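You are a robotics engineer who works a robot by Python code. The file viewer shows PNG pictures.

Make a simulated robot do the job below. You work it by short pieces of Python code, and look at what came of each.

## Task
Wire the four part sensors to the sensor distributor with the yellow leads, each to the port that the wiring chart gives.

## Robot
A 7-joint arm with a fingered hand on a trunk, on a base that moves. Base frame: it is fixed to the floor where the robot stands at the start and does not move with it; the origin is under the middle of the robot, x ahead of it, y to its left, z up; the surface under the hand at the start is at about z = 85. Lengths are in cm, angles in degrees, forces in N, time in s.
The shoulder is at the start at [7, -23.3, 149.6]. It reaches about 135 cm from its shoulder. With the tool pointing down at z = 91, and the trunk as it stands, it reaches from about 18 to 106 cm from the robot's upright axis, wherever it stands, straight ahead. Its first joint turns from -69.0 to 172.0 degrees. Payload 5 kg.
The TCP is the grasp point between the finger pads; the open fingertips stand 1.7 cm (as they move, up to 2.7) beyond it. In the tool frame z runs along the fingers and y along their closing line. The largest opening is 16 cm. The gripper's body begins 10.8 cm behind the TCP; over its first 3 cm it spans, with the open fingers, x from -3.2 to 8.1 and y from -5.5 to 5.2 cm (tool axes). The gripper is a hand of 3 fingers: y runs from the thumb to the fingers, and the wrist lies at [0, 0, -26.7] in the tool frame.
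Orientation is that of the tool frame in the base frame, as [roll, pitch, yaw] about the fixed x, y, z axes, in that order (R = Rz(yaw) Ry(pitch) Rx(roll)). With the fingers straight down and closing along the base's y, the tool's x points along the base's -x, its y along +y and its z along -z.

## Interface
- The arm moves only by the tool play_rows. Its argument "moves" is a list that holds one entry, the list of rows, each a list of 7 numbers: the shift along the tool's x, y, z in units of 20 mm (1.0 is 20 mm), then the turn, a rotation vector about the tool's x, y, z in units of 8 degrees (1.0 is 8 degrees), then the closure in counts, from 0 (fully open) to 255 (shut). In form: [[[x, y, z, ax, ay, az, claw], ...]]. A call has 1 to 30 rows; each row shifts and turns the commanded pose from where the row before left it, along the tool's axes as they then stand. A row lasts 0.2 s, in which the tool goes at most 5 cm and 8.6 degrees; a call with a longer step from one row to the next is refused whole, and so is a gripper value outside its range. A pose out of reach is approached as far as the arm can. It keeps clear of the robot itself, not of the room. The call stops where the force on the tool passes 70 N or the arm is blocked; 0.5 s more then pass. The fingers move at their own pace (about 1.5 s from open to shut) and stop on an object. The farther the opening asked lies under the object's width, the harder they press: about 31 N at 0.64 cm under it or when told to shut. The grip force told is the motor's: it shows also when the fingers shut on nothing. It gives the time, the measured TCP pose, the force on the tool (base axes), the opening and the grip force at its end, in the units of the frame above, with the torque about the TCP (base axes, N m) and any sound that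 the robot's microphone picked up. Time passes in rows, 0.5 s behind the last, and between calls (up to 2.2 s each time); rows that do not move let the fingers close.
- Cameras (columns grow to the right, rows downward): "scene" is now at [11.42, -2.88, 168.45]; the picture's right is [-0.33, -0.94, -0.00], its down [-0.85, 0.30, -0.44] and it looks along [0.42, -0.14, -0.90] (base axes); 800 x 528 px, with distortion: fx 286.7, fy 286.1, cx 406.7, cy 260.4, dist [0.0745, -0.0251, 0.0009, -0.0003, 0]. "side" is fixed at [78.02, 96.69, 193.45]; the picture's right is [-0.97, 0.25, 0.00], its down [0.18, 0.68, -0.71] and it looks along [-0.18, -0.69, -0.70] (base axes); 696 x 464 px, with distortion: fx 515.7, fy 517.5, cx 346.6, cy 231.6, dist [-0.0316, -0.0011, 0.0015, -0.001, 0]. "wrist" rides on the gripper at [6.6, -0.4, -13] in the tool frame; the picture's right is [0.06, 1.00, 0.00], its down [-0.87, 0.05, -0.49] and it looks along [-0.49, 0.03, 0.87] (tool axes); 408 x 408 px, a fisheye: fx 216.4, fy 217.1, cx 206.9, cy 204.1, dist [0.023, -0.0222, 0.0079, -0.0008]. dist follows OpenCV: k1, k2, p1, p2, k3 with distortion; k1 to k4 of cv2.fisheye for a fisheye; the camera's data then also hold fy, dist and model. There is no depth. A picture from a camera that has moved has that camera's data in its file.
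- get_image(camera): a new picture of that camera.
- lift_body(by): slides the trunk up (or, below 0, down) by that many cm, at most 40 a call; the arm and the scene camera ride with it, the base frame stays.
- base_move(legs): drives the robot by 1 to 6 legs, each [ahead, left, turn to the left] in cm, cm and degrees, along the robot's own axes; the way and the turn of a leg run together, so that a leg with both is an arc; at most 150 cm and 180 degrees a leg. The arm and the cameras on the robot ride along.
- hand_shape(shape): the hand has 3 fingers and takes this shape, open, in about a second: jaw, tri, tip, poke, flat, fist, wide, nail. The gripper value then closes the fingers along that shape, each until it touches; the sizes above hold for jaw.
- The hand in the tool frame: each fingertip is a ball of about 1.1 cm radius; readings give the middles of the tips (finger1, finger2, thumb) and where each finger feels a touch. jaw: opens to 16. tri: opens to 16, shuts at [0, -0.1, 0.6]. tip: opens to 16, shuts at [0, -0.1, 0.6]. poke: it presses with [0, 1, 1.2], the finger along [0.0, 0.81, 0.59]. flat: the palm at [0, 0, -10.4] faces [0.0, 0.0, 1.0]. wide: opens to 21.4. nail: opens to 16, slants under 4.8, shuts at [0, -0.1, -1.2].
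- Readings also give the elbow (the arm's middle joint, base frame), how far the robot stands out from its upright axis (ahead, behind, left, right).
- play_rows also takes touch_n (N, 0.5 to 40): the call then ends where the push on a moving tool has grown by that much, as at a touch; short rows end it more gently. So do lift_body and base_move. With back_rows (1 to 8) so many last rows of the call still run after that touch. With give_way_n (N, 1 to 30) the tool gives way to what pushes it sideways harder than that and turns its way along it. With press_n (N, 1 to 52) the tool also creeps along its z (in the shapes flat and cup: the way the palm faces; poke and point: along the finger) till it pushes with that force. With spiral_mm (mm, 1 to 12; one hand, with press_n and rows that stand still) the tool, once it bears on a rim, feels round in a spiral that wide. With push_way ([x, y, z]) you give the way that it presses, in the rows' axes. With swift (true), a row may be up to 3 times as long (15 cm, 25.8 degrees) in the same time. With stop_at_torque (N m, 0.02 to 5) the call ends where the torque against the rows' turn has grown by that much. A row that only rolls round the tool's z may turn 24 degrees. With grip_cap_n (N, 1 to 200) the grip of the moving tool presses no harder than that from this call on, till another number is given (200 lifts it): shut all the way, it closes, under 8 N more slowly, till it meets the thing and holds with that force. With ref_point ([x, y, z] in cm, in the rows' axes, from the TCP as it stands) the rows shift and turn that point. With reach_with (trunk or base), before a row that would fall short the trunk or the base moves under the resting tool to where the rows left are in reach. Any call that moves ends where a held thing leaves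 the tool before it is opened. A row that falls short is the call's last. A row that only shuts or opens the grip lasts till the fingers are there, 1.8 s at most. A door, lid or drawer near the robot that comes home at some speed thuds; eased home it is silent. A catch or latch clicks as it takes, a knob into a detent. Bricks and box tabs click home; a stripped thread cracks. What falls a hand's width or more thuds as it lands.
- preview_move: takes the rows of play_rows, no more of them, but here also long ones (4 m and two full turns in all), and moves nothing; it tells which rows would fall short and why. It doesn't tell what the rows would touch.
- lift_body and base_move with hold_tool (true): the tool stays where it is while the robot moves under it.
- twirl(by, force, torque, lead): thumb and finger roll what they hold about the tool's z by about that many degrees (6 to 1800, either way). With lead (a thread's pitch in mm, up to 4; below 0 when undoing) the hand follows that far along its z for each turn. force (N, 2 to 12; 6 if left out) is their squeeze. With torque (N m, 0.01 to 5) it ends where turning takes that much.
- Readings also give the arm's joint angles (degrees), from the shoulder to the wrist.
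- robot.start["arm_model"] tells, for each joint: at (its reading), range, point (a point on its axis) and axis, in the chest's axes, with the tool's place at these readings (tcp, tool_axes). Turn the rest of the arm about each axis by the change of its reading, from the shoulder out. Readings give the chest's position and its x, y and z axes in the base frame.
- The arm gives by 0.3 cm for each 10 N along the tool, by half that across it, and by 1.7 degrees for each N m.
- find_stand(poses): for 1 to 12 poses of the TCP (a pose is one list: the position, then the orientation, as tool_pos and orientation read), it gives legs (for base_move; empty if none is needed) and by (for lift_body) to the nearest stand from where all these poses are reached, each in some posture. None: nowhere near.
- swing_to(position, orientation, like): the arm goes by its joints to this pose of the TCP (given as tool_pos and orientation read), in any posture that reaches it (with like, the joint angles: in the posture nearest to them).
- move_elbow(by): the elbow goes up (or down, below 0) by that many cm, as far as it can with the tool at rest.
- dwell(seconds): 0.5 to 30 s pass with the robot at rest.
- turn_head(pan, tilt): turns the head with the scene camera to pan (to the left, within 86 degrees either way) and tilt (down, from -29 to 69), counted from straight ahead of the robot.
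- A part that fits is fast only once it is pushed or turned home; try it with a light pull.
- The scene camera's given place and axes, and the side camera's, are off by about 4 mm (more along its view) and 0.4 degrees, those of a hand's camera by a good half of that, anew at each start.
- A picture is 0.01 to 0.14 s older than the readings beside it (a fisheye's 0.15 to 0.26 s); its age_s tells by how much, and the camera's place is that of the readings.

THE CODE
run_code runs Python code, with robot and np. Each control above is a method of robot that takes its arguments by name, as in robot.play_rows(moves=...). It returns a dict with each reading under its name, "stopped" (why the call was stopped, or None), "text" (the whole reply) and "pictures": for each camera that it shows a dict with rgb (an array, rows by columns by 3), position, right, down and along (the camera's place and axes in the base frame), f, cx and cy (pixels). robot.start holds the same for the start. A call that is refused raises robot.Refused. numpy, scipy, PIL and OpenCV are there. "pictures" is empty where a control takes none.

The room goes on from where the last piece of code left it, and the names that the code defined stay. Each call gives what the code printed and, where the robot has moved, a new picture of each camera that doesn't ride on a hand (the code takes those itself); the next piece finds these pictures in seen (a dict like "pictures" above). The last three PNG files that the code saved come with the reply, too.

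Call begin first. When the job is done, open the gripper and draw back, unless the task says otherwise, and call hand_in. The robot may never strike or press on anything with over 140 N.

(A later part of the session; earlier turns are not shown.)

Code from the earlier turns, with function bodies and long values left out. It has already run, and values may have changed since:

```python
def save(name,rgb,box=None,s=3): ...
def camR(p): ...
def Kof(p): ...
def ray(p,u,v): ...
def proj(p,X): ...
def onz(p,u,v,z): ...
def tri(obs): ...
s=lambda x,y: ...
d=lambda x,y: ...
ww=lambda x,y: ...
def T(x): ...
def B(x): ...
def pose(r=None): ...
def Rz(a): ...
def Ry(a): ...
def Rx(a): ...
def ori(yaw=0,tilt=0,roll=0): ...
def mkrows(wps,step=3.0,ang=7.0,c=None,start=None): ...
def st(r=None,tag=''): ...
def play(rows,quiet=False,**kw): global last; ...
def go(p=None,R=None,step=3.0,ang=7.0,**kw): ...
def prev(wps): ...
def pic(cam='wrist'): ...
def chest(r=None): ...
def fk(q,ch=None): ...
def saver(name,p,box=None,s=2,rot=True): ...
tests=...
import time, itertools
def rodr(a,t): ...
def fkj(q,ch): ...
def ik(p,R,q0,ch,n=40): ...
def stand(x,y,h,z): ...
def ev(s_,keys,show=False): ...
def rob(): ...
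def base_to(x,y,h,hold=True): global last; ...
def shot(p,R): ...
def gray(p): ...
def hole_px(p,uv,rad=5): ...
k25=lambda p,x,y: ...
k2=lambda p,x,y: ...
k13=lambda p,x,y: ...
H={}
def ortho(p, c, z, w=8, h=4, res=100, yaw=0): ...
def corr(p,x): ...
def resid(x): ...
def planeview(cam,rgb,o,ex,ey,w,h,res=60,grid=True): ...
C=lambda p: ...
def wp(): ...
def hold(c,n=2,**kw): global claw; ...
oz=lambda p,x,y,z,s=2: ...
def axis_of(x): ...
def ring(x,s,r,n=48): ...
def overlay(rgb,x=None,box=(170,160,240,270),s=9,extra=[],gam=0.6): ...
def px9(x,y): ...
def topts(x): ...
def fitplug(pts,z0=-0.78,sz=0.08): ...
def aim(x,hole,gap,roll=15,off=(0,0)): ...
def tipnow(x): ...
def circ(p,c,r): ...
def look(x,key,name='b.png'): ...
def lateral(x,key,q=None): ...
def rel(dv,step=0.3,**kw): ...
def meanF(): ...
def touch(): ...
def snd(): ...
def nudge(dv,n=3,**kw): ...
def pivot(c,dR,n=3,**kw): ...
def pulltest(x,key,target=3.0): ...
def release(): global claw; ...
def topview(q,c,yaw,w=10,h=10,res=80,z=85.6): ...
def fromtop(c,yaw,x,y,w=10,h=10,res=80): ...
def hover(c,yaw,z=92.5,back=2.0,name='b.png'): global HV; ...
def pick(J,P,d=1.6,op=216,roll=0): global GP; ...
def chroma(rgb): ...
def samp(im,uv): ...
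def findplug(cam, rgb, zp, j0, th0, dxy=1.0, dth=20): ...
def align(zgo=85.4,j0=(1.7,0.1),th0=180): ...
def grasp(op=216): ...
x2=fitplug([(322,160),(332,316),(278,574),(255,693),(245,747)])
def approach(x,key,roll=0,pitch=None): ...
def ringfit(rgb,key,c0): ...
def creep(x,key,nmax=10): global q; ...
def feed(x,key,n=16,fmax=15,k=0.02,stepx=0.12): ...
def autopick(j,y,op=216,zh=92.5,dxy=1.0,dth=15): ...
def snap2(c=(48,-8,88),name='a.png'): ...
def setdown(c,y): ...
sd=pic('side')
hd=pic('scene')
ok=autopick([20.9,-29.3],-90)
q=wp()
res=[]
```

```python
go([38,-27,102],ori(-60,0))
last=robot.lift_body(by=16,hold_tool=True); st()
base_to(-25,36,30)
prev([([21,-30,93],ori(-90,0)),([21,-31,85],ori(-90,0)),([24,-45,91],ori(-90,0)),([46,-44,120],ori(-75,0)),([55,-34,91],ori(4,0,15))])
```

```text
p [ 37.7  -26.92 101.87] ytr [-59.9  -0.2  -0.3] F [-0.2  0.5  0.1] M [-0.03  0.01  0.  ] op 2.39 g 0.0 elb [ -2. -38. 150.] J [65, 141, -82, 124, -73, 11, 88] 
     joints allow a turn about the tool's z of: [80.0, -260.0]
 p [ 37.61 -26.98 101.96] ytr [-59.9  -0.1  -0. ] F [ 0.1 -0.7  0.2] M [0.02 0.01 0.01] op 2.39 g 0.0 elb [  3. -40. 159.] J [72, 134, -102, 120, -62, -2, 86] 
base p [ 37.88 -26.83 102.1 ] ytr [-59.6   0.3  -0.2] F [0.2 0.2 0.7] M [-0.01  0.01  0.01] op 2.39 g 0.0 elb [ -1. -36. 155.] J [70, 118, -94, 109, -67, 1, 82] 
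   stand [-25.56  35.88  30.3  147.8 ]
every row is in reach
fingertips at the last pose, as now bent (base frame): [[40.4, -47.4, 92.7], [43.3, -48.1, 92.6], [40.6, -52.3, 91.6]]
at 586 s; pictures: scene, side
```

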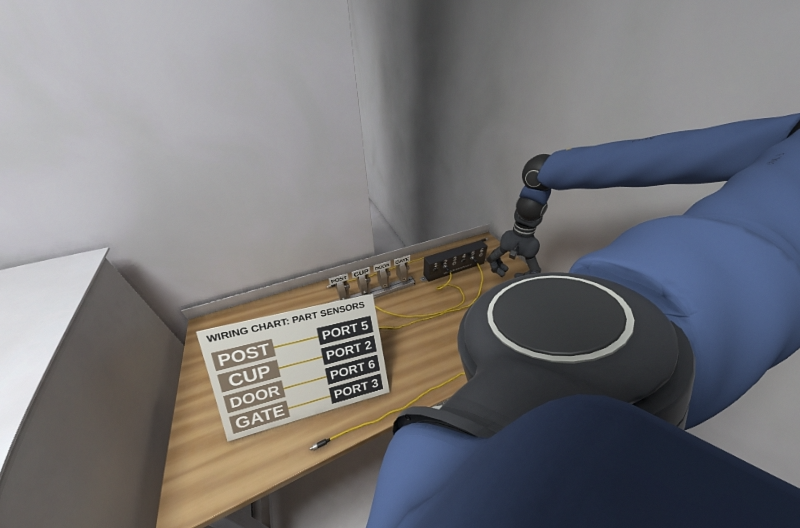

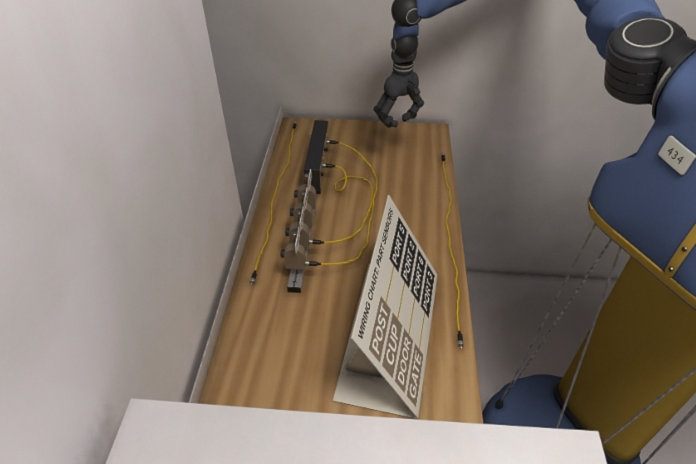

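```python
last=robot.move_elbow(by=16); st()
ok=autopick([20.9,-29.3],-90); print(ok)
q=wp(); save('b.png',np.hstack([overlay(q['rgb']),overlay(q['rgb'],x2)]),s=0.7)
```

```text
p [ 37.9  -26.66 102.08] ytr [-59.6   0.3  -0.3] F [-0.8 -0.5  0.3] M [-0.02  0.02  0.03] op 2.39 g 0.0 elb [ 10. -29. 172.] J [22, 121, -75, 112, -36, 10, 91] 
hover [ 21.3  -29.27 -90.61] -0.38 -0.1
  seen [  1.75  -0.06 179.8 ] -0.43 -0.02
  seen [  2.     0.14 180.98] -0.44 -0.02
  seen [  1.71   0.14 181.07] -0.44 -0.02
 p [ 21.27 -30.92  84.84] ytr [-89.7   0.1  -0.1] F [-0.5 -0.6  3.9] M [-0.02 -0.02 -0.01] op 2.5 g 0.1 elb [ 11. -32. 163.] J [29, 112, -107, 111, -14, -2, 114] 
     mean force: [0.13, -0.58, 3.28] | touch: [[1.61, 1.94, -0.21], [-1.42, 1.94, -0.18], [0.01, -2.5, -0.22]] | joints allow a turn about the tool's z of: [60.0, -290.0]
 p [ 21.33 -30.93  84.82] ytr [-89.7   0.1  -0.1] F [0.6 0.7 3.6] M [ 0.02 -0.03 -0.04] op 0.71 g 4.9 elb [ 11. -32. 163.] J [29, 112, -107, 111, -14, -2, 114] 
     mean force: [0.58, -0.21, 3.81] | touch: [[1.55, 0.87, -0.47], [-1.44, 0.77, -0.66], [-0.1, -0.69, -0.94]] | joints allow a turn about the tool's z of: [60.0, -290.0]
 p [ 21.17 -30.78  87.77] ytr [-89.7  -0.2   0.1] F [-0.2 -0.3  0.5] M [ 0.03  0.03 -0.01] op 0.66 g 5.4 elb [ 10. -31. 166.] J [28, 115, -105, 113, -15, 0, 113] 
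     touch: [[1.53, 0.37, -0.89], [-1.6, 0.38, -0.95], [-0.16, -0.67, -1.0]] | joints allow a turn about the tool's z of: [60.0, -290.0]
 p [ 21.16 -30.79  87.75] ytr [-89.7  -0.3   0.1] F [ 0.5 -0.3 -0.1] M [-0.03 -0.    0.03] op 0.39 g 17.9 elb [ 10. -31. 166.] J [29, 115, -105, 113, -15, 0, 113] 
     mean force: [0.22, 0.17, -0.12] | touch: [[1.55, 0.4, -0.8], [-1.56, 0.52, -1.0], [-0.13, -0.59, -0.98]] | joints allow a turn about the tool's z of: [60.0, -290.0]
True
at 608 s; pictures: scene, side, b.png
```

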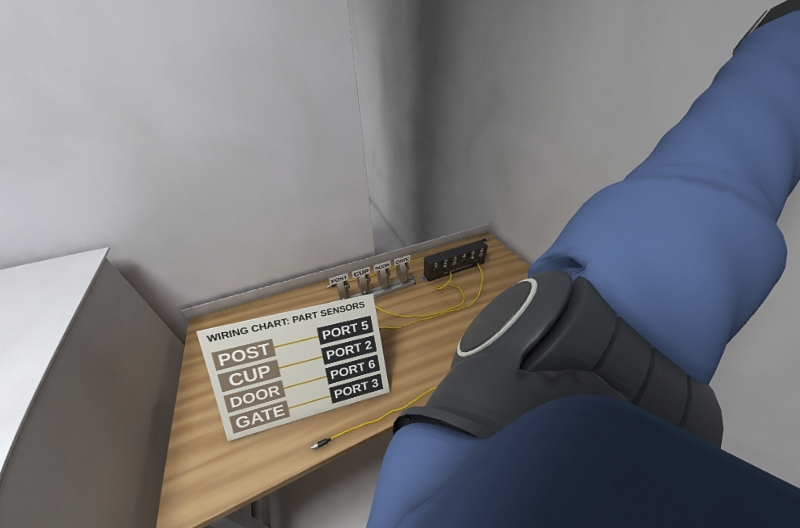

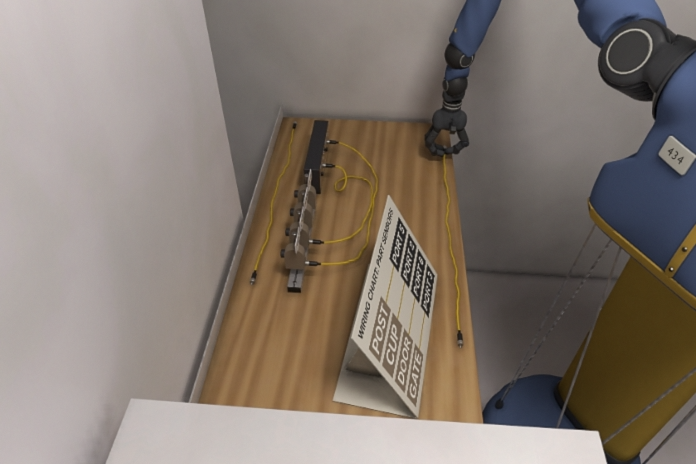

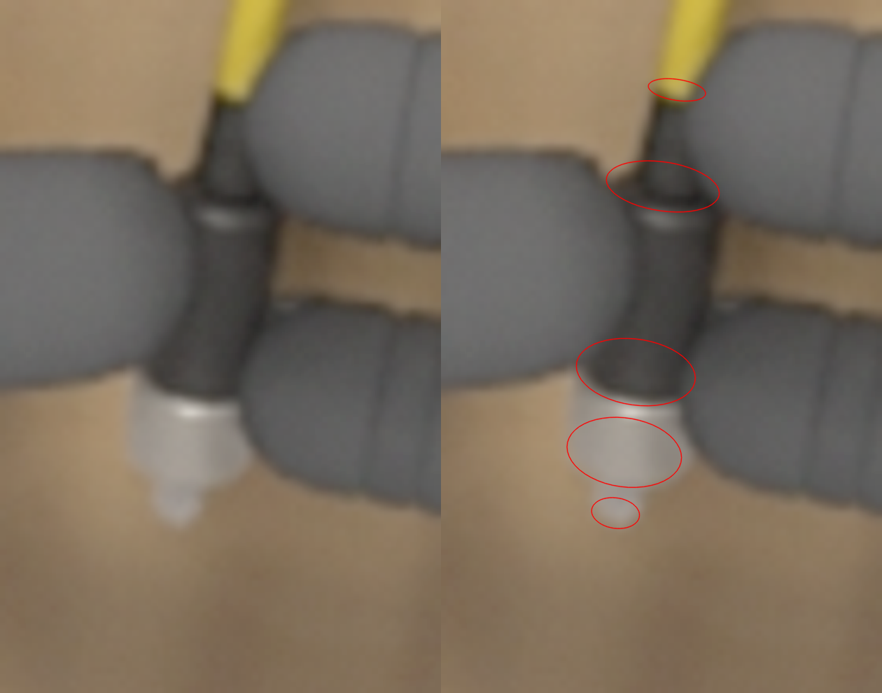

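```python
go([22,-45,92],ori(-90,0),step=1.2,quiet=True)
go([24,-45,110],ori(-90,0),step=1.2)
s1=pic('side')
go([34,-45,122],ori(-85,0),step=1.2)
robot.dwell(seconds=0.5); s2=pic('side')
save('a.png',np.hstack([s1['rgb'][100:360,300:490],s2['rgb'][100:360,300:490]]),s=2.5)
```

```text
p [ 24.32 -45.11 110.12] ytr [-90.1  -0.4  -0.3] F [-0.4  0.3  0.1] M [-0.03  0.01  0.  ] op 0.29 g 12.8 elb [  3. -25. 180.] J [22, 132, -95, 104, -20, 26, 108] 
     touch: [[1.48, 0.43, -0.53], [-1.58, 0.36, -0.97], [-0.11, -0.6, -0.91]] | joints allow a turn about the tool's z of: [80.0, -310.0]
 p [ 33.96 -44.9  122.09] ytr [-85.4   0.2  -0.2] F [-0.6 -0.1  0.1] M [-0.03 -0.    0.02] op 0.29 g 12.3 elb [  5. -21. 185.] J [15, 137, -81, 99, -26, 37, 106] 
     touch: [[1.42, 0.38, -0.47], [-1.61, 0.42, -1.0], [-0.1, -0.52, -0.92]] | joints allow a turn about the tool's z of: [80.0, -320.0]
at 619 s; pictures: scene, side, a.png
```

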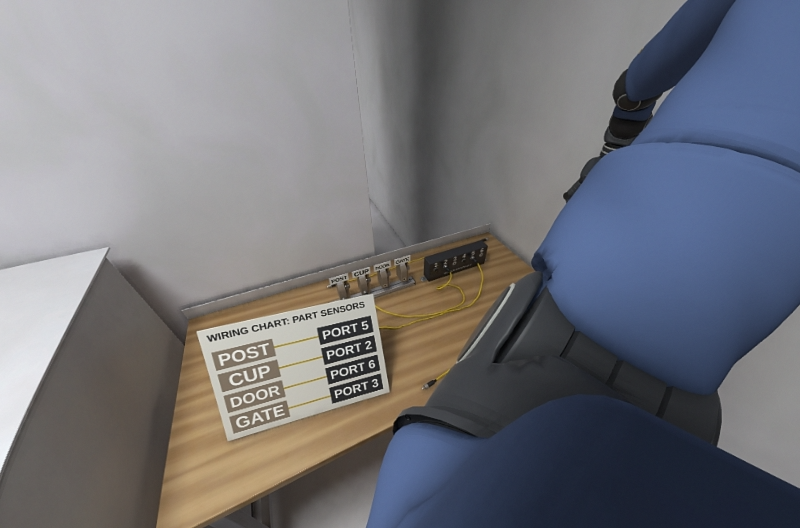

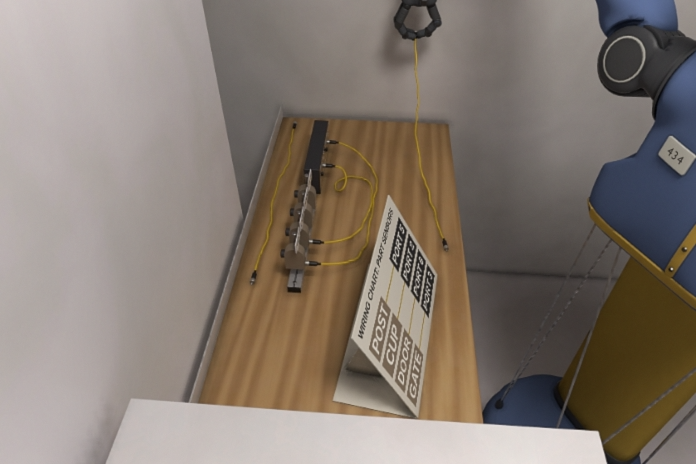

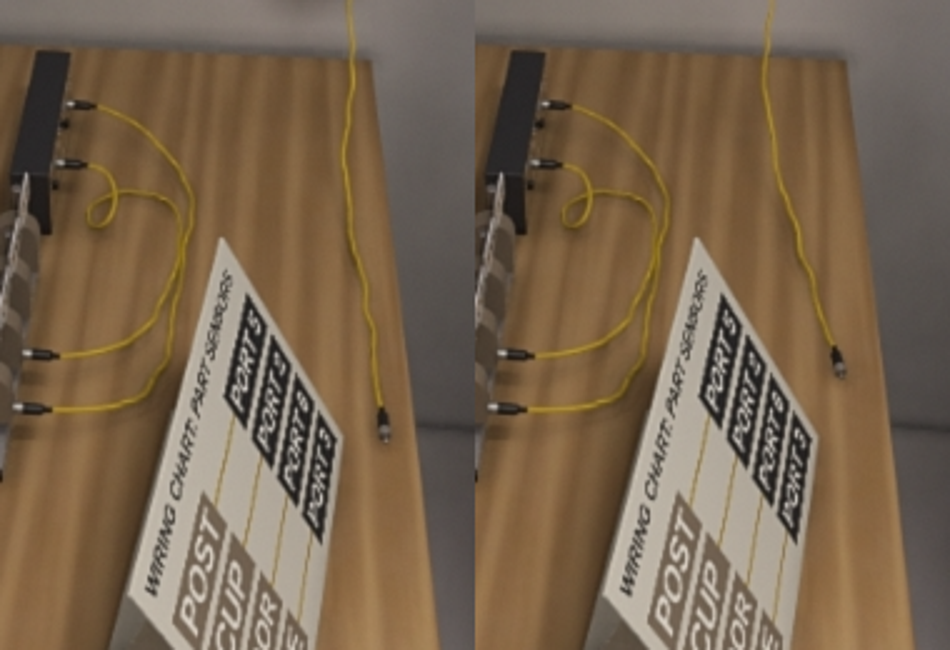

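```python
go([52,-45,126],ori(-65,0),step=1.2,ang=3)
go([50,-42,110],ori(-35,0),step=1.2,ang=3,quiet=True)
go([52,-37,100],ori(-5,0),step=1.2,ang=3,quiet=True)
go([53.5,-34.3,94],ori(4,0,10),step=1.0,ang=3)
robot.dwell(seconds=0.5)
q=wp(); save('b.png',np.hstack([overlay(q['rgb']),overlay(q['rgb'],x2)]),s=1); saver('c.png',q,s=1.2)
```

```text
p [ 51.99 -45.24 125.9 ] ytr [-64.8   0.2   0.2] F [ 0.1 -0.7  0.7] M [0.02 0.02 0.04] op 0.29 g 12.5 elb [ 17. -18. 182.] J [-2, 131, -66, 81, -24, 48, 92] 
     touch: [[1.5, 0.36, -0.37], [-1.58, 0.44, -0.96], [-0.22, -0.59, -0.86]] | joints allow a turn about the tool's z of: [110.0, -330.0]
 p [ 53.31 -34.56  94.06] ytr [ 4.2  0.2 10.1] F [0.7 0.  0.3] M [ 0.05 -0.03  0.03] op 0.29 g 12.5 elb [ 28. -21. 163.] J [-26, 112, -52, 80, -3, 38, 38] 
     touch: [[1.49, 0.37, -0.44], [-1.64, 0.4, -1.02], [-0.11, -0.59, -0.94]] | joints allow a turn about the tool's z of: [160.0, -240.0]
at 631 s; pictures: scene, side, b.png, c.png
```

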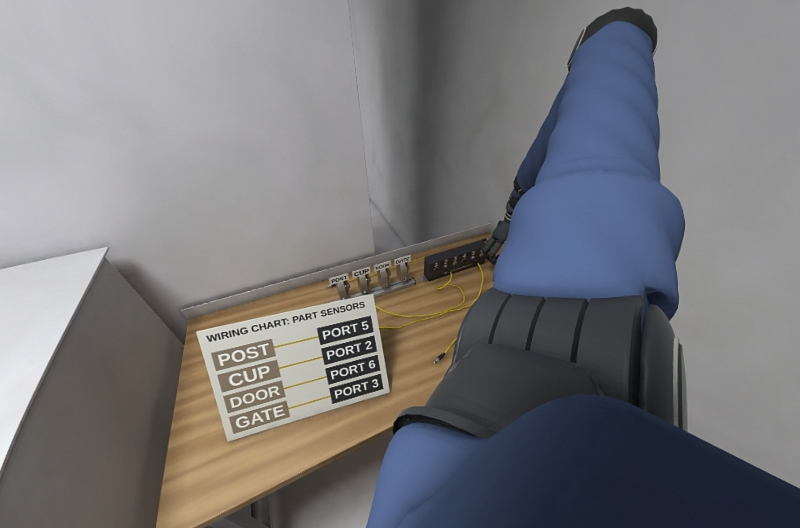

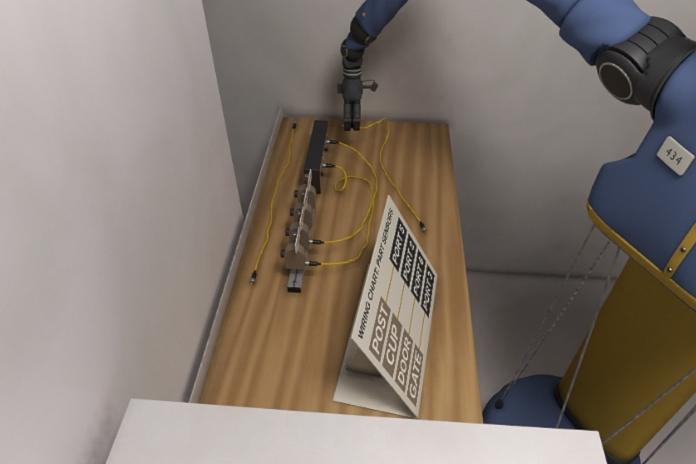

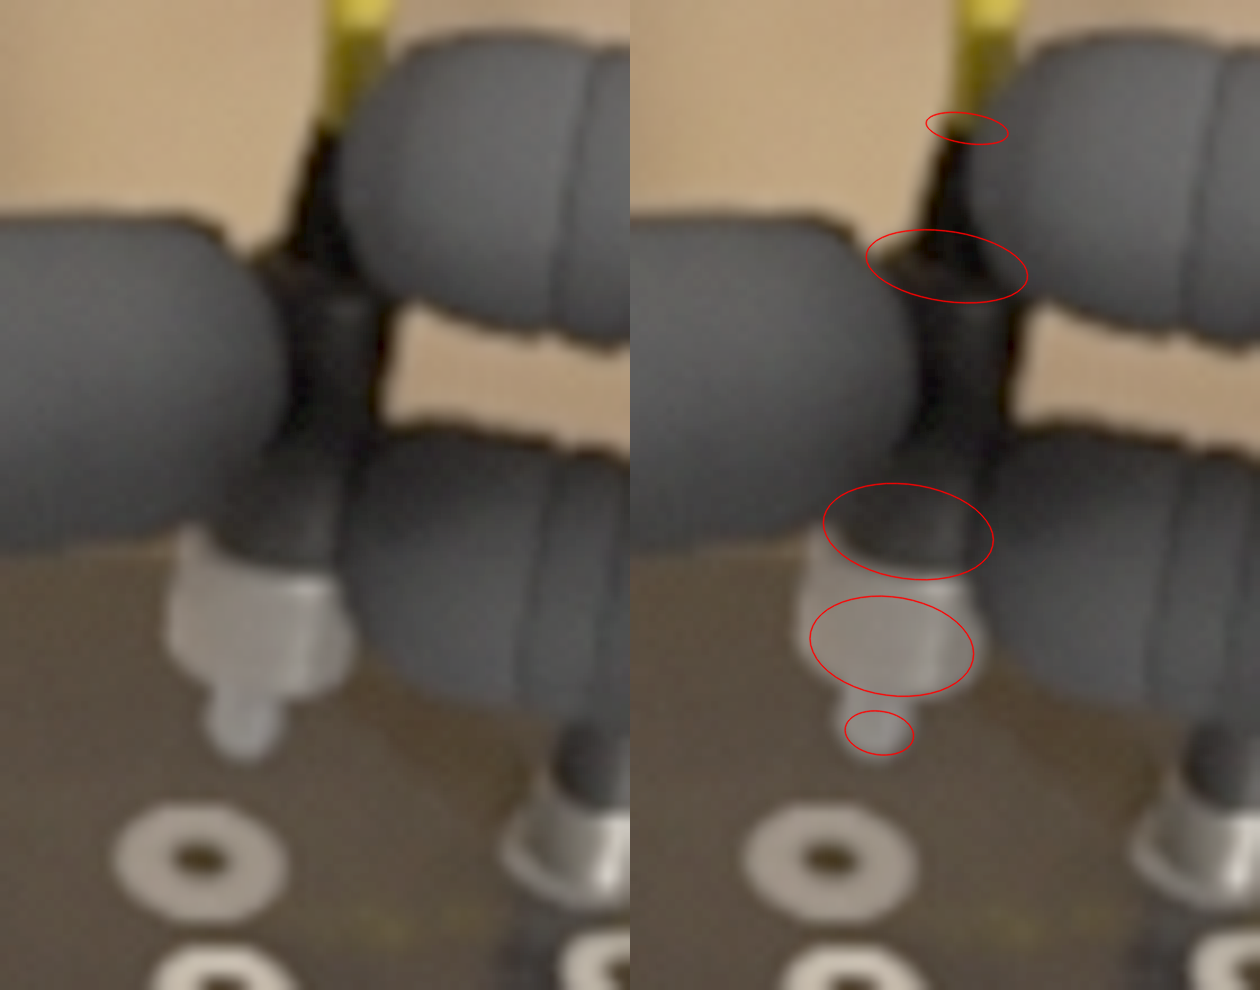

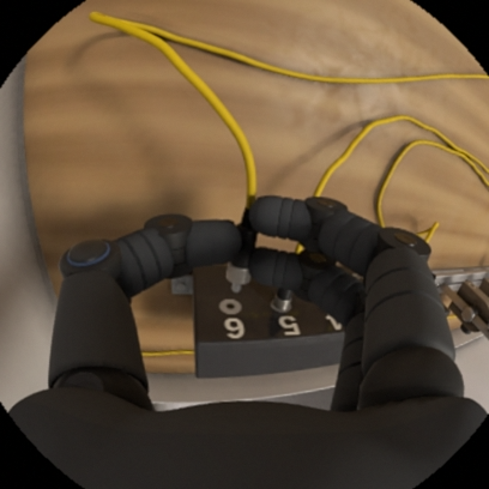

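```python
x5=fitplug([(338,130),(335,300),(278,572),(256,698),(243,762)],z0=-0.72)
hold(255,3,grip_cap_n=18)
H['6']=np.array([61.2,-34.1,91.2])
go(*aim(x5,H['6'],2.5,roll=15),step=0.6,ang=3,touch_n=4)
e,q=approach(x5,'6',15,0)
creep(x5,'6')
save('a.png',np.hstack([overlay(q['rgb']),overlay(q['rgb'],x5)]),s=0.7); saver('c.png',q,s=1.3)
```

```text
plug [-2.2  -0.1  -0.98  5.07 -5.16] tip [-3.05 -0.18 -1.05] axis [-0.99 -0.09 -0.09] res [ 1.   1.1 -1.9  0.5 -0.4 -1.2 -0.3 -0.3  0.5  0.6 -0.7 -1.3]
 p [ 53.3  -34.46  94.14] ytr [ 4.2  0.2 10.1] F [-0.5 -0.4  0.4] M [-0.02  0.02  0.01] op 0.29 g 12.5 elb [ 28. -21. 164.] J [-26, 112, -52, 80, -3, 38, 38] 
     mean force: [0.1, -0.01, -0.01] | touch: [[1.5, 0.37, -0.4], [-1.62, 0.39, -0.97], [-0.25, -0.64, -0.94]] | joints allow a turn about the tool's z of: [160.0, -240.0]
 p [ 55.7  -33.81  90.17] ytr [ 6.2 -3.9 15.3] F [-0.6 -0.3 -1. ] M [ 0.02 -0.02  0.04] op 0.29 g 12.5 elb [ 29. -22. 157.] J [-40, 107, -36, 69, -9, 48, 34] 
     touch: [[1.48, 0.36, -0.35], [-1.54, 0.33, -1.01], [-0.19, -0.6, -0.92]] | joints allow a turn about the tool's z of: [170.0, -240.0]
hole px [195.01 258.83] 19 seen hole [ 61.2  -34.1   91.17] hole-tip [ 1.55  0.09 -0.12]
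hole px [195.59 252.12] 12 seen hole [ 61.2  -34.11  91.21] hole-tip [ 0.91  0.04 -0.1 ]
0 ring [ 61.2  -34.14  91.21] 21 e [ 0.91  0.02 -0.1 ] F [ 0.85 -0.35 -0.9 ]
1 ring [ 61.2  -34.08  91.14] 18 e [ 0.74 -0.03  0.02] F [ 0.38 -0.15 -0.29]
2 ring [ 61.2  -34.15  91.26] 16 e [ 0.51 -0.08  0.06] F [-0.03  0.15 -0.31]
3 ring [ 61.2  -34.1   91.18] 17 e [ 0.31 -0.09  0.11] F [-0.06  0.21 -0.33]
4 ring [ 61.2  -34.17  91.28] 14 e [ 0.24 -0.05  0.02] F [-0.01 -0.15 -0.46]
5 ring [ 61.2  -34.16  91.51] 13 e [-0.   -0.03  0.19] F [ 0.07 -0.08  0.03]
6 ring [ 61.2  -34.14  91.26] 13 e [ 0.07  0.08 -0.07] F [-0.18  0.31  0.13]
7 ring [ 61.2  -34.26  91.42] 12 e [-0.09 -0.03 -0.  ] F [-0.71 -0.02 -0.38]
8 ring [ 61.2  -34.24  91.45] 13 e [-0.13  0.01  0.03] F [-1.85  0.45  0.67]
at 648 s; pictures: scene, side, a.png, c.png
```

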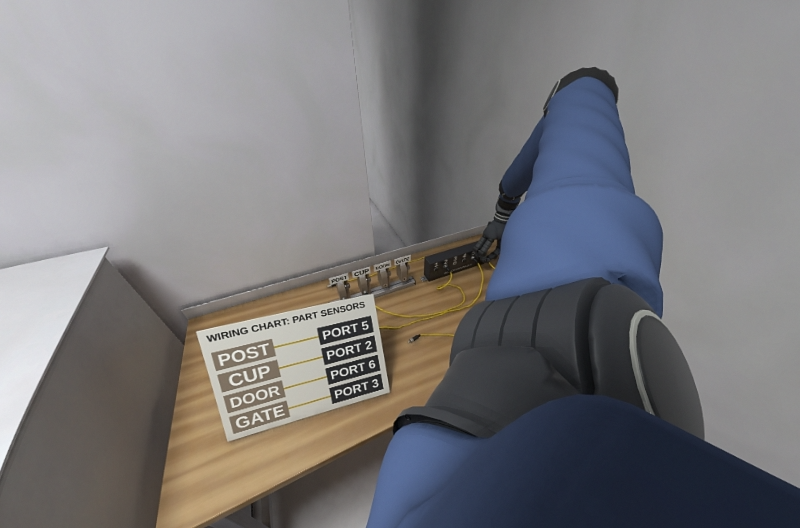

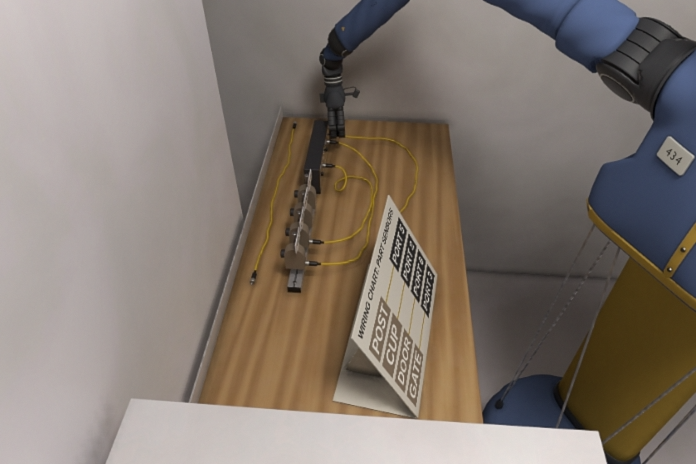

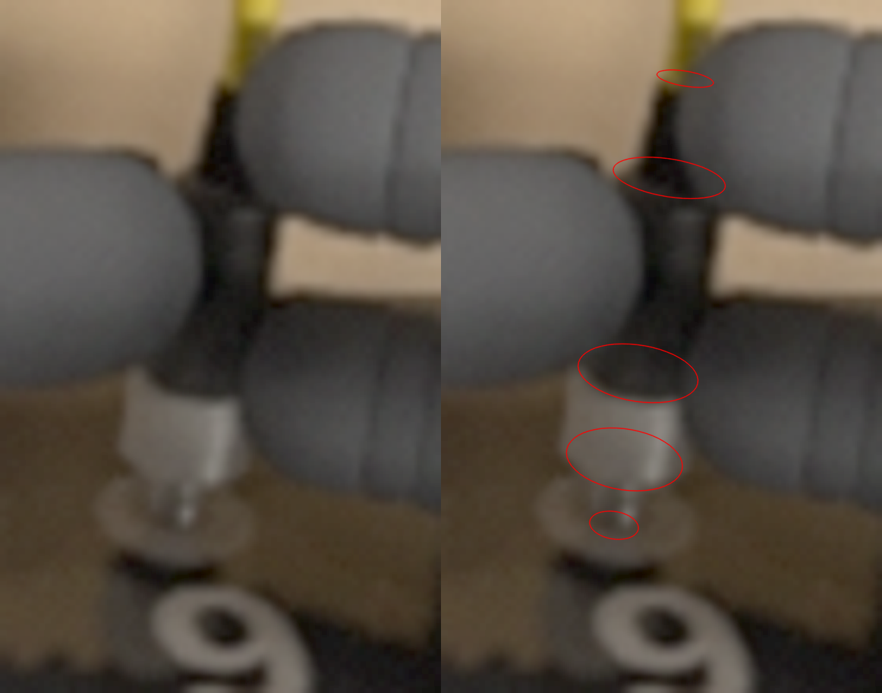

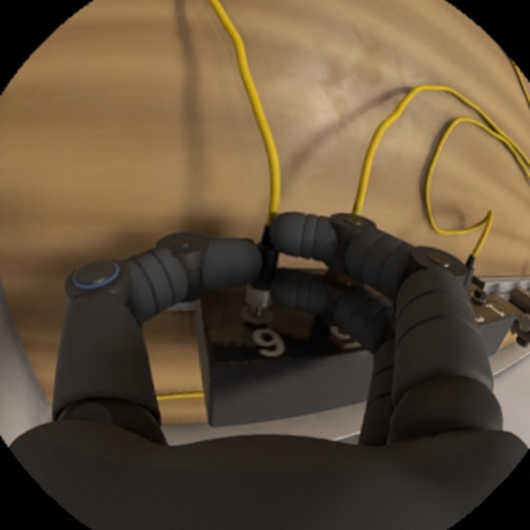

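```python
ok=feed(x5,'6',n=14); print(ok)
if ok: pulltest(x5,'6')
q=wp(); save('a.png',np.hstack([overlay(q['rgb']),overlay(q['rgb'],x5)]),s=0.7)
```

```text
0 F [-3.4 -0.2 -0. ] d [0.25 0.04 0.1 ] My -0.04 op 0.22 tz [-0.3, -1.0, -0.78] []
1 F [-4.1  0.2  1.7] d [0.27 0.01 0.05] My -0.09 op 0.17 tz [-0.3, -0.99, -0.68] []
2 F [-5.   0.4  1.3] d [0.3  0.01 0.06] My -0.1 op 0.17 tz [-0.22, -1.07, -0.66] []
3 F [-7.3 -0.2  1.6] d [0.32 0.02 0.15] My -0.12 op 0.18 tz [-0.26, -0.98, -0.65] []
4 F [-9.5 -0.2  1. ] d [ 0.59 -0.13  0.19] My -0.09 op 0.13 tz [-0.35, -0.91, -0.65] []
5 F [-11.3   1.1   1.5] d [ 0.48 -0.    0.1 ] My -0.1 op 0.12 tz [-0.29, -0.87, -0.67] []
6 F [-11.5   0.4   1.1] d [0.48 0.01 0.12] My -0.09 op 0.12 tz [-0.28, -0.98, -0.74] []
7 F [-8.4 -0.6  0.3] d [ 0.94 -0.02  0.13] My -0.04 op 0.12 tz [-0.36, -0.88, -0.67] ['heard: snap']
8 F [-8.8  0.2 -0.1] d [ 0.92 -0.12  0.22] My -0.06 op 0.11 tz [-0.37, -0.88, -0.7] []
9 F [-11.3   0.8   0.3] d [ 0.96 -0.14  0.25] My -0.06 op 0.08 tz [-0.35, -0.96, -0.73] []
True
0 F [-7.66 -1.05  0.16] tip-hole [ 0.95 -0.12  0.26] []
1 F [-7.03  0.36  0.91] tip-hole [ 0.95 -0.13  0.25] []
2 F [-0.95 -0.65 -1.26] tip-hole [ 1.01 -0.12  0.27] []
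3 F [ 2.62 -1.35 -1.28] tip-hole [ 0.99 -0.08  0.27] []
4 F [ 3.04 -1.27 -1.51] tip-hole [ 0.99 -0.08  0.27] []
at 662 s; pictures: scene, side, a.png
```

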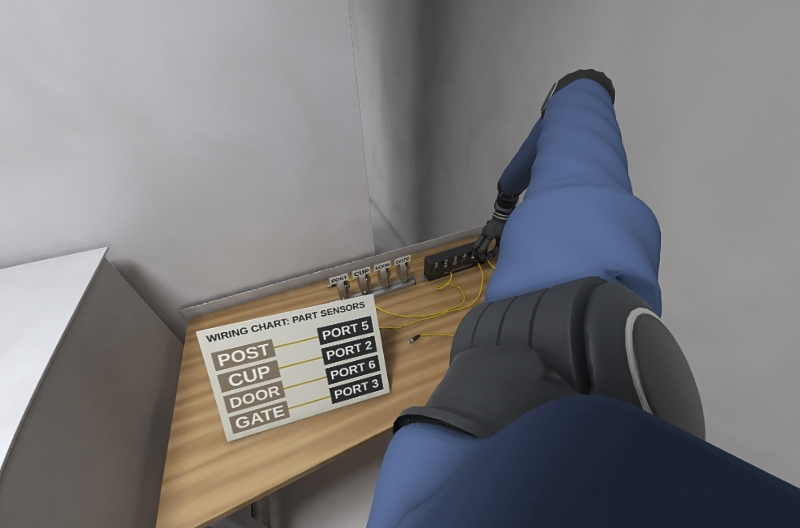

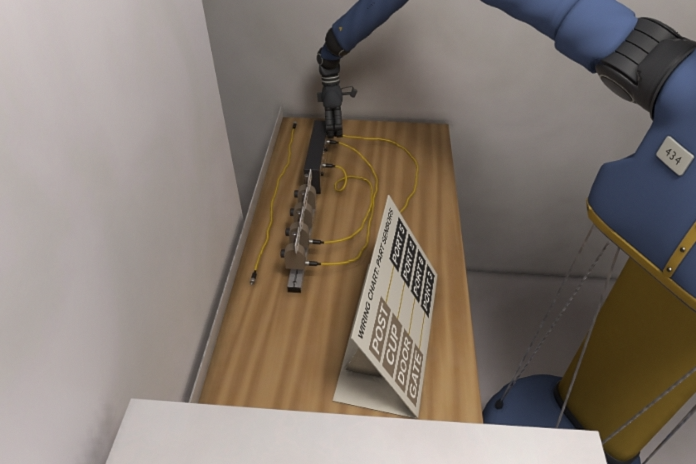

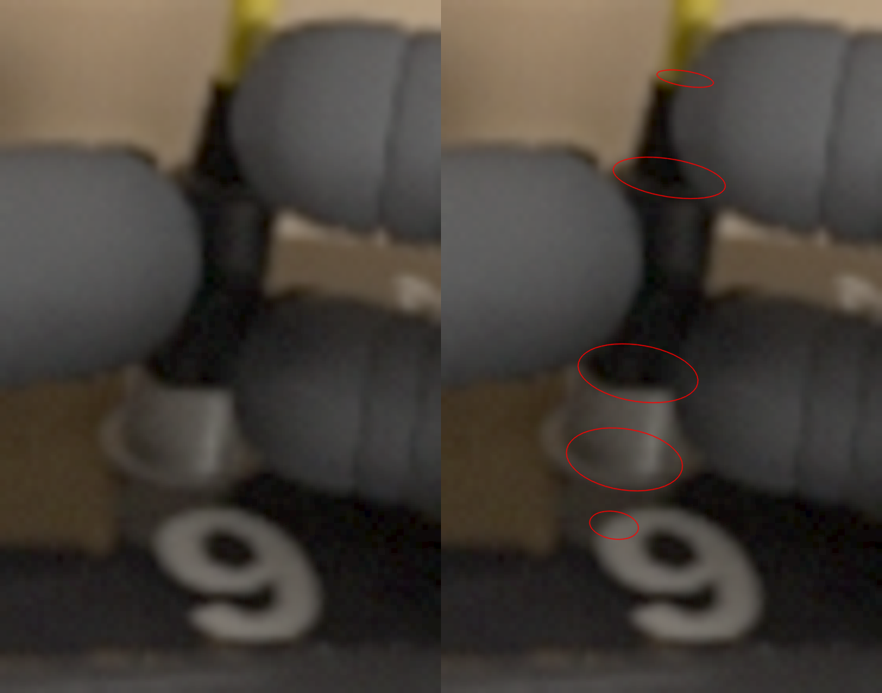

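```python
release()
go([50,-32,103],ori(10,0),quiet=True)
hd=pic('scene'); j=onz(hd,420,336,85.6); t=onz(hd,409,341,85.6); print(j,t)
go([38,-6,104],ori(60,0))
robot.dwell(seconds=0.5); q=wp(); saver('c.png',q,s=2)
```

```text
relax [ 2.3   0.57 -1.38]
 p [ 58.9  -34.28  90.77] ytr [ 6.2 -3.9 15.4] F [-0.1  0.7  0.2] M [-0.01  0.02 -0.02] op 2.46 g 0.1 elb [ 31. -21. 155.] J [-47, 107, -27, 64, -11, 51, 33] 
     mean force: [0.83, -0.06, -0.28] | joints allow a turn about the tool's z of: [170.0, -230.0]
 p [ 57.97 -34.96  94.47] ytr [ 6.2 -3.9 15.3] F [-0.4 -0.1  0.8] M [ 0.04 -0.02  0.04] op 2.46 g 0.2 elb [ 29. -21. 158.] J [-36, 108, -38, 67, -12, 52, 33] 
     joints allow a turn about the tool's z of: [180.0, -240.0]
[39.29  5.13 85.6 ] [39.09  9.41 85.6 ]
 p [ 37.7   -6.17 104.32] ytr [60.2  0.3 -0. ] F [-0.1  0.4 -0.2] M [ 0.02  0.01 -0.02] op 2.46 g 0.0 elb [ 28.  -8. 183.] J [-22, 136, -48, 129, -9, 3, -1] 
     joints allow a turn about the tool's z of: [180.0, -170.0]
at 671 s; pictures: scene, side, c.png
```

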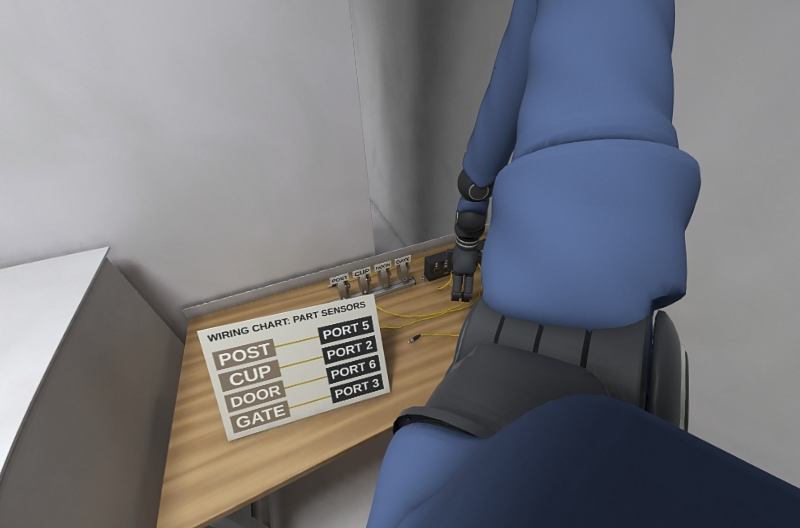

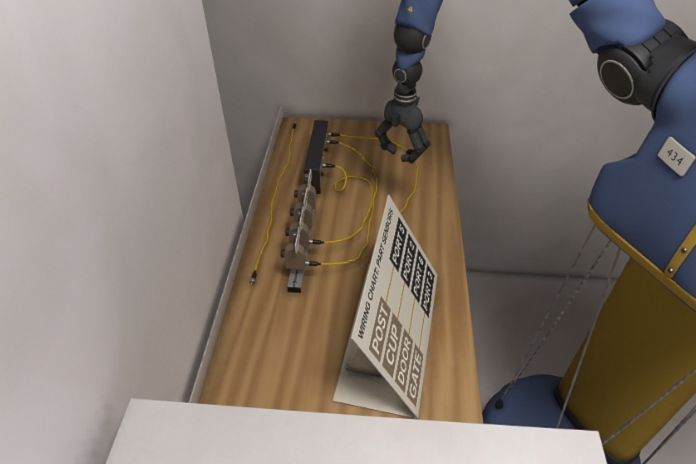

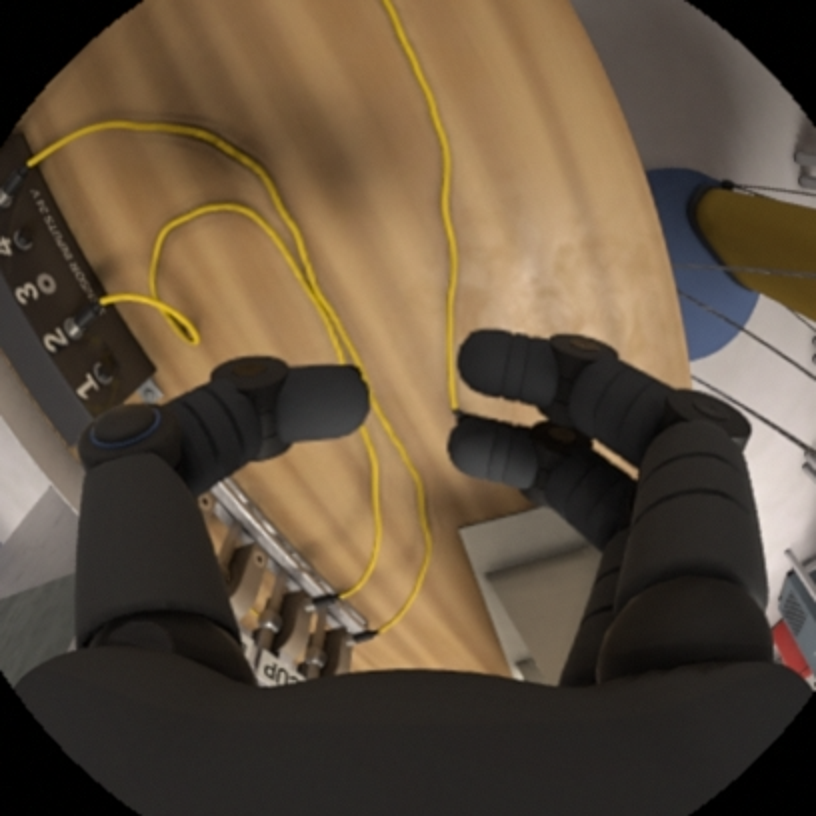

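```python
j=oz(q,456,409,85.6); print(j)
base_to(-25,33,43)
last=robot.lift_body(by=-8,hold_tool=True)
prev([([39,5,92],ori(88,0)),([39,7,85],ori(88,0)),([45,6,97],ori(30,0)),([58,10,90],ori(4,0,12))])
ok=autopick(j[:2],86,dth=20); print(ok)
q=wp(); save('b.png',np.hstack([overlay(q['rgb']),overlay(q['rgb'],x2)]),s=1)
```

```text
[39.13  5.49 85.6 ]
base p [ 37.59  -6.04 104.11] ytr [60.4  0.1  0. ] F [ 0.5 -0.8 -0.5] M [ 0.   -0.01 -0.01] op 2.46 g 0.1 elb [ 33.  -4. 183.] J [-14, 134, -69, 132, -1, 0, -3] 
   stand [-24.56  32.69  42.7  147.75]
every row is in reach
fingertips at the last pose, as now bent (base frame): [[57.2, -6.6, 91.4], [60.1, -7.3, 91.4], [57.4, -11.4, 90.7]]
hover [39.13  5.75 99.25] -0.29 -0.12
  seen [  1.82   0.18 179.79] -0.32 -0.04
  seen [  1.94   0.04 179.99] -0.31 -0.02
  seen [  1.79   0.01 181.13] -0.31 0.0
 p [39.1   7.25 84.81] ytr [101.5   0.2   0.1] F [0.5 0.2 4.1] M [-0.01  0.01  0.01] op 2.54 g 0.0 elb [ 41.  -5. 162.] J [-29, 122, -41, 130, -14, -12, -31] 
     mean force: [-0.28, -0.09, 3.6] | touch: [[1.8, 1.82, -0.18], [-1.2, 1.79, -0.21], [-0.02, -2.39, -0.18]] | joints allow a turn about the tool's z of: [200.0, -140.0]
 p [39.03  7.32 84.86] ytr [101.5   0.2   0.1] F [ 0.9 -0.9  3.6] M [-0.    0.01  0.  ] op 0.57 g 5.3 elb [ 41.  -5. 162.] J [-29, 122, -41, 130, -14, -12, -31] 
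     mean force: [-0.49, -0.03, 4.15] | touch: [[1.5, 0.4, -0.81], [-1.52, 0.58, -0.86], [-0.14, -0.88, -0.87]] | joints allow a turn about the tool's z of: [200.0, -140.0]
 p [38.91  7.3  87.64] ytr [101.5   0.3   0.1] F [ 0.4  0.3 -0.1] M [-0.01 -0.   -0.03] op 0.52 g 6.2 elb [ 40.  -4. 165.] J [-26, 125, -43, 132, -14, -10, -31] 
     touch: [[1.53, 0.31, -0.9], [-1.6, 0.45, -0.92], [-0.04, -0.7, -0.95]] | joints allow a turn about the tool's z of: [200.0, -140.0]
 p [38.97  7.3  87.68] ytr [101.5   0.3   0.1] F [0.7 0.3 0.2] M [-0.02  0.   -0.04] op 0.38 g 17.8 elb [ 40.  -3. 166.] J [-26, 125, -43, 132, -14, -10, -31] 
     mean force: [-0.2, -0.31, -0.13] | touch: [[1.63, 0.32, -0.8], [-1.5, 0.45, -0.99], [-0.08, -0.69, -0.99]] | joints allow a turn about the tool's z of: [200.0, -140.0]
True
at 696 s; pictures: scene, side, b.png
```

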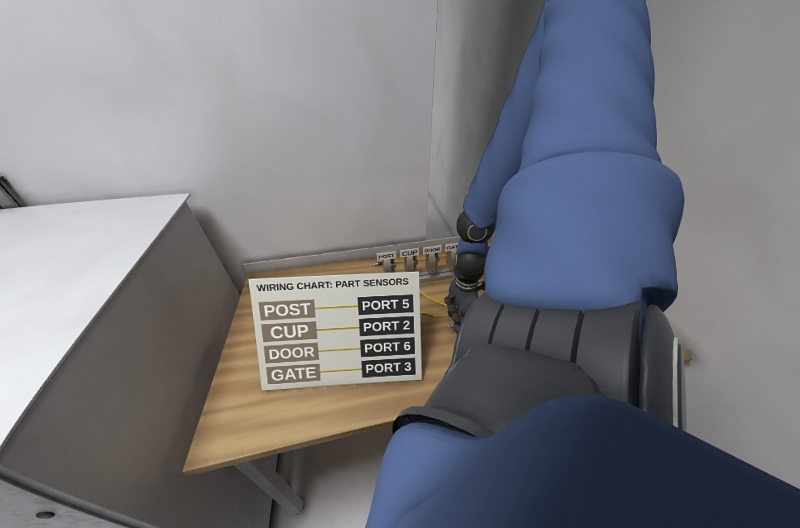

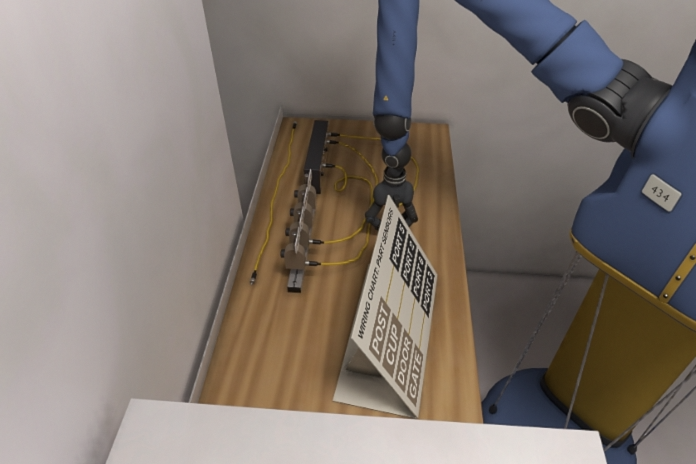

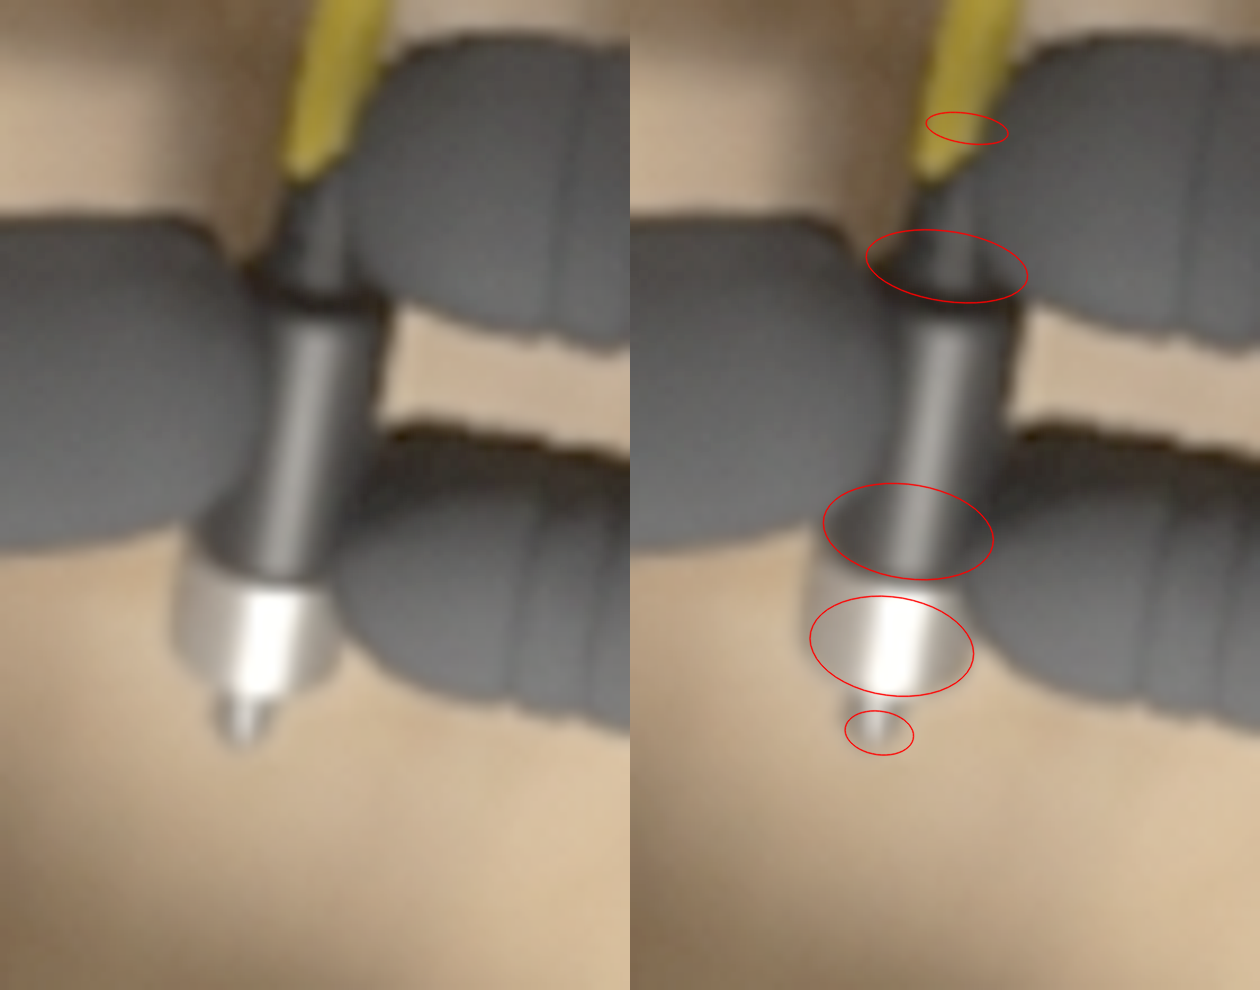

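```python
x6=fitplug([None,(325,322),(272,583),(255,700),(243,754)])
x6[4]=-1.5; x6[3]=4.5
go([41,4,96],ori(90,0),step=1.0,ang=3,quiet=True)
go([49,3,97],ori(30,0),step=1.0,ang=3,quiet=True)
go([53,9,95],ori(4,0,10),step=1.0,ang=3,quiet=True)
H['DOOR']=np.array([61.2,9.86,91.2])
go(*aim(x6,H['DOOR'],3.0,roll=12),step=0.8,ang=3,touch_n=4)
e,q=approach(x6,'DOOR',12,0.5)
creep(x6,'DOOR'); st()
save('a.png',np.hstack([overlay(q['rgb']),overlay(q['rgb'],x6)]),s=0.7); saver('c.png',q,s=1.3)
```

```text
plug [-2.3  -0.1  -0.82  5.87 -0.36] tip [-3.15 -0.19 -0.82] axis [-0.99 -0.1  -0.01] res [ 0.   0.  -0.3  1.2  0.6 -1.2 -0.4 -0.1  0.1  0.8 -0.3 -0.1]
 p [54.92  9.88 90.43] ytr [ 4.3 -0.8 12.2] F [-1.  -1.2 -0.3] M [0.02 0.01 0.  ] op 0.32 g 18.5 elb [ 37. -11. 163.] J [-14, 118, -42, 114, -18, 13, 60] 
     touch: [[1.47, 0.3, -0.65], [-1.64, 0.43, -1.0], [-0.19, -0.66, -0.93]] | joints allow a turn about the tool's z of: [120.0, -250.0]
hole px [195.58 255.75] 23 seen hole [61.2   9.95 91.25] hole-tip [ 1.33  0.04 -0.02]
hole px [196.59 252.19] 20 seen hole [61.2  10.02 91.02] hole-tip [ 1.08  0.11 -0.13]
0 ring [61.2   9.92 91.03] 36 e [ 1.08  0.01 -0.12] F [ 0.35 -0.09 -0.1 ]
1 ring [61.2   9.86 91.23] 37 e [ 0.76 -0.12  0.13] F [ 0.38 -0.09 -0.22]
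2 ring [61.2   9.88 91.25] 37 e [ 0.58 -0.   -0.02] F [-0.07 -0.29  0.03]
3 ring [61.2   9.83 91.14] 34 e [0.33 0.01 0.01] F [ 0.29 -0.07  0.18]
4 ring [61.2   9.89 91.14] 30 e [ 0.33  0.03 -0.15] F [-0.11  0.12 -0.14]
5 ring [61.2   9.92 91.07] 31 e [ 0.34  0.04 -0.11] F [-0.23 -0.51 -0.18]
6 ring [61.2   9.9  91.26] 32 e [0.12 0.07 0.08] F [-0.3   0.69  0.48]
7 ring [61.2   9.83 91.3 ] 32 e [-0.05  0.    0.1 ] F [-0.8   1.86  0.27]
8 ring [61.2   9.94 91.12] 32 e [-0.01  0.04 -0.06] F [-2.22  1.45 -0.16]
 p [58.04  9.97 90.44] ytr [ 4.9 -0.9 12.2] F [-3.   2.  -0.2] M [-0.01 -0.03  0.04] op 0.24 g 18.2 elb [ 38. -11. 162.] J [-15, 117, -39, 110, -21, 16, 59] 
     mean force: [-1.64, 2.08, -0.16] | touch: [[1.34, 0.28, -0.4], [-1.59, 0.43, -0.89], [-0.1, -0.65, -0.71]] | joints allow a turn about the tool's z of: [120.0, -250.0]
at 721 s; pictures: scene, side, a.png, c.png
```

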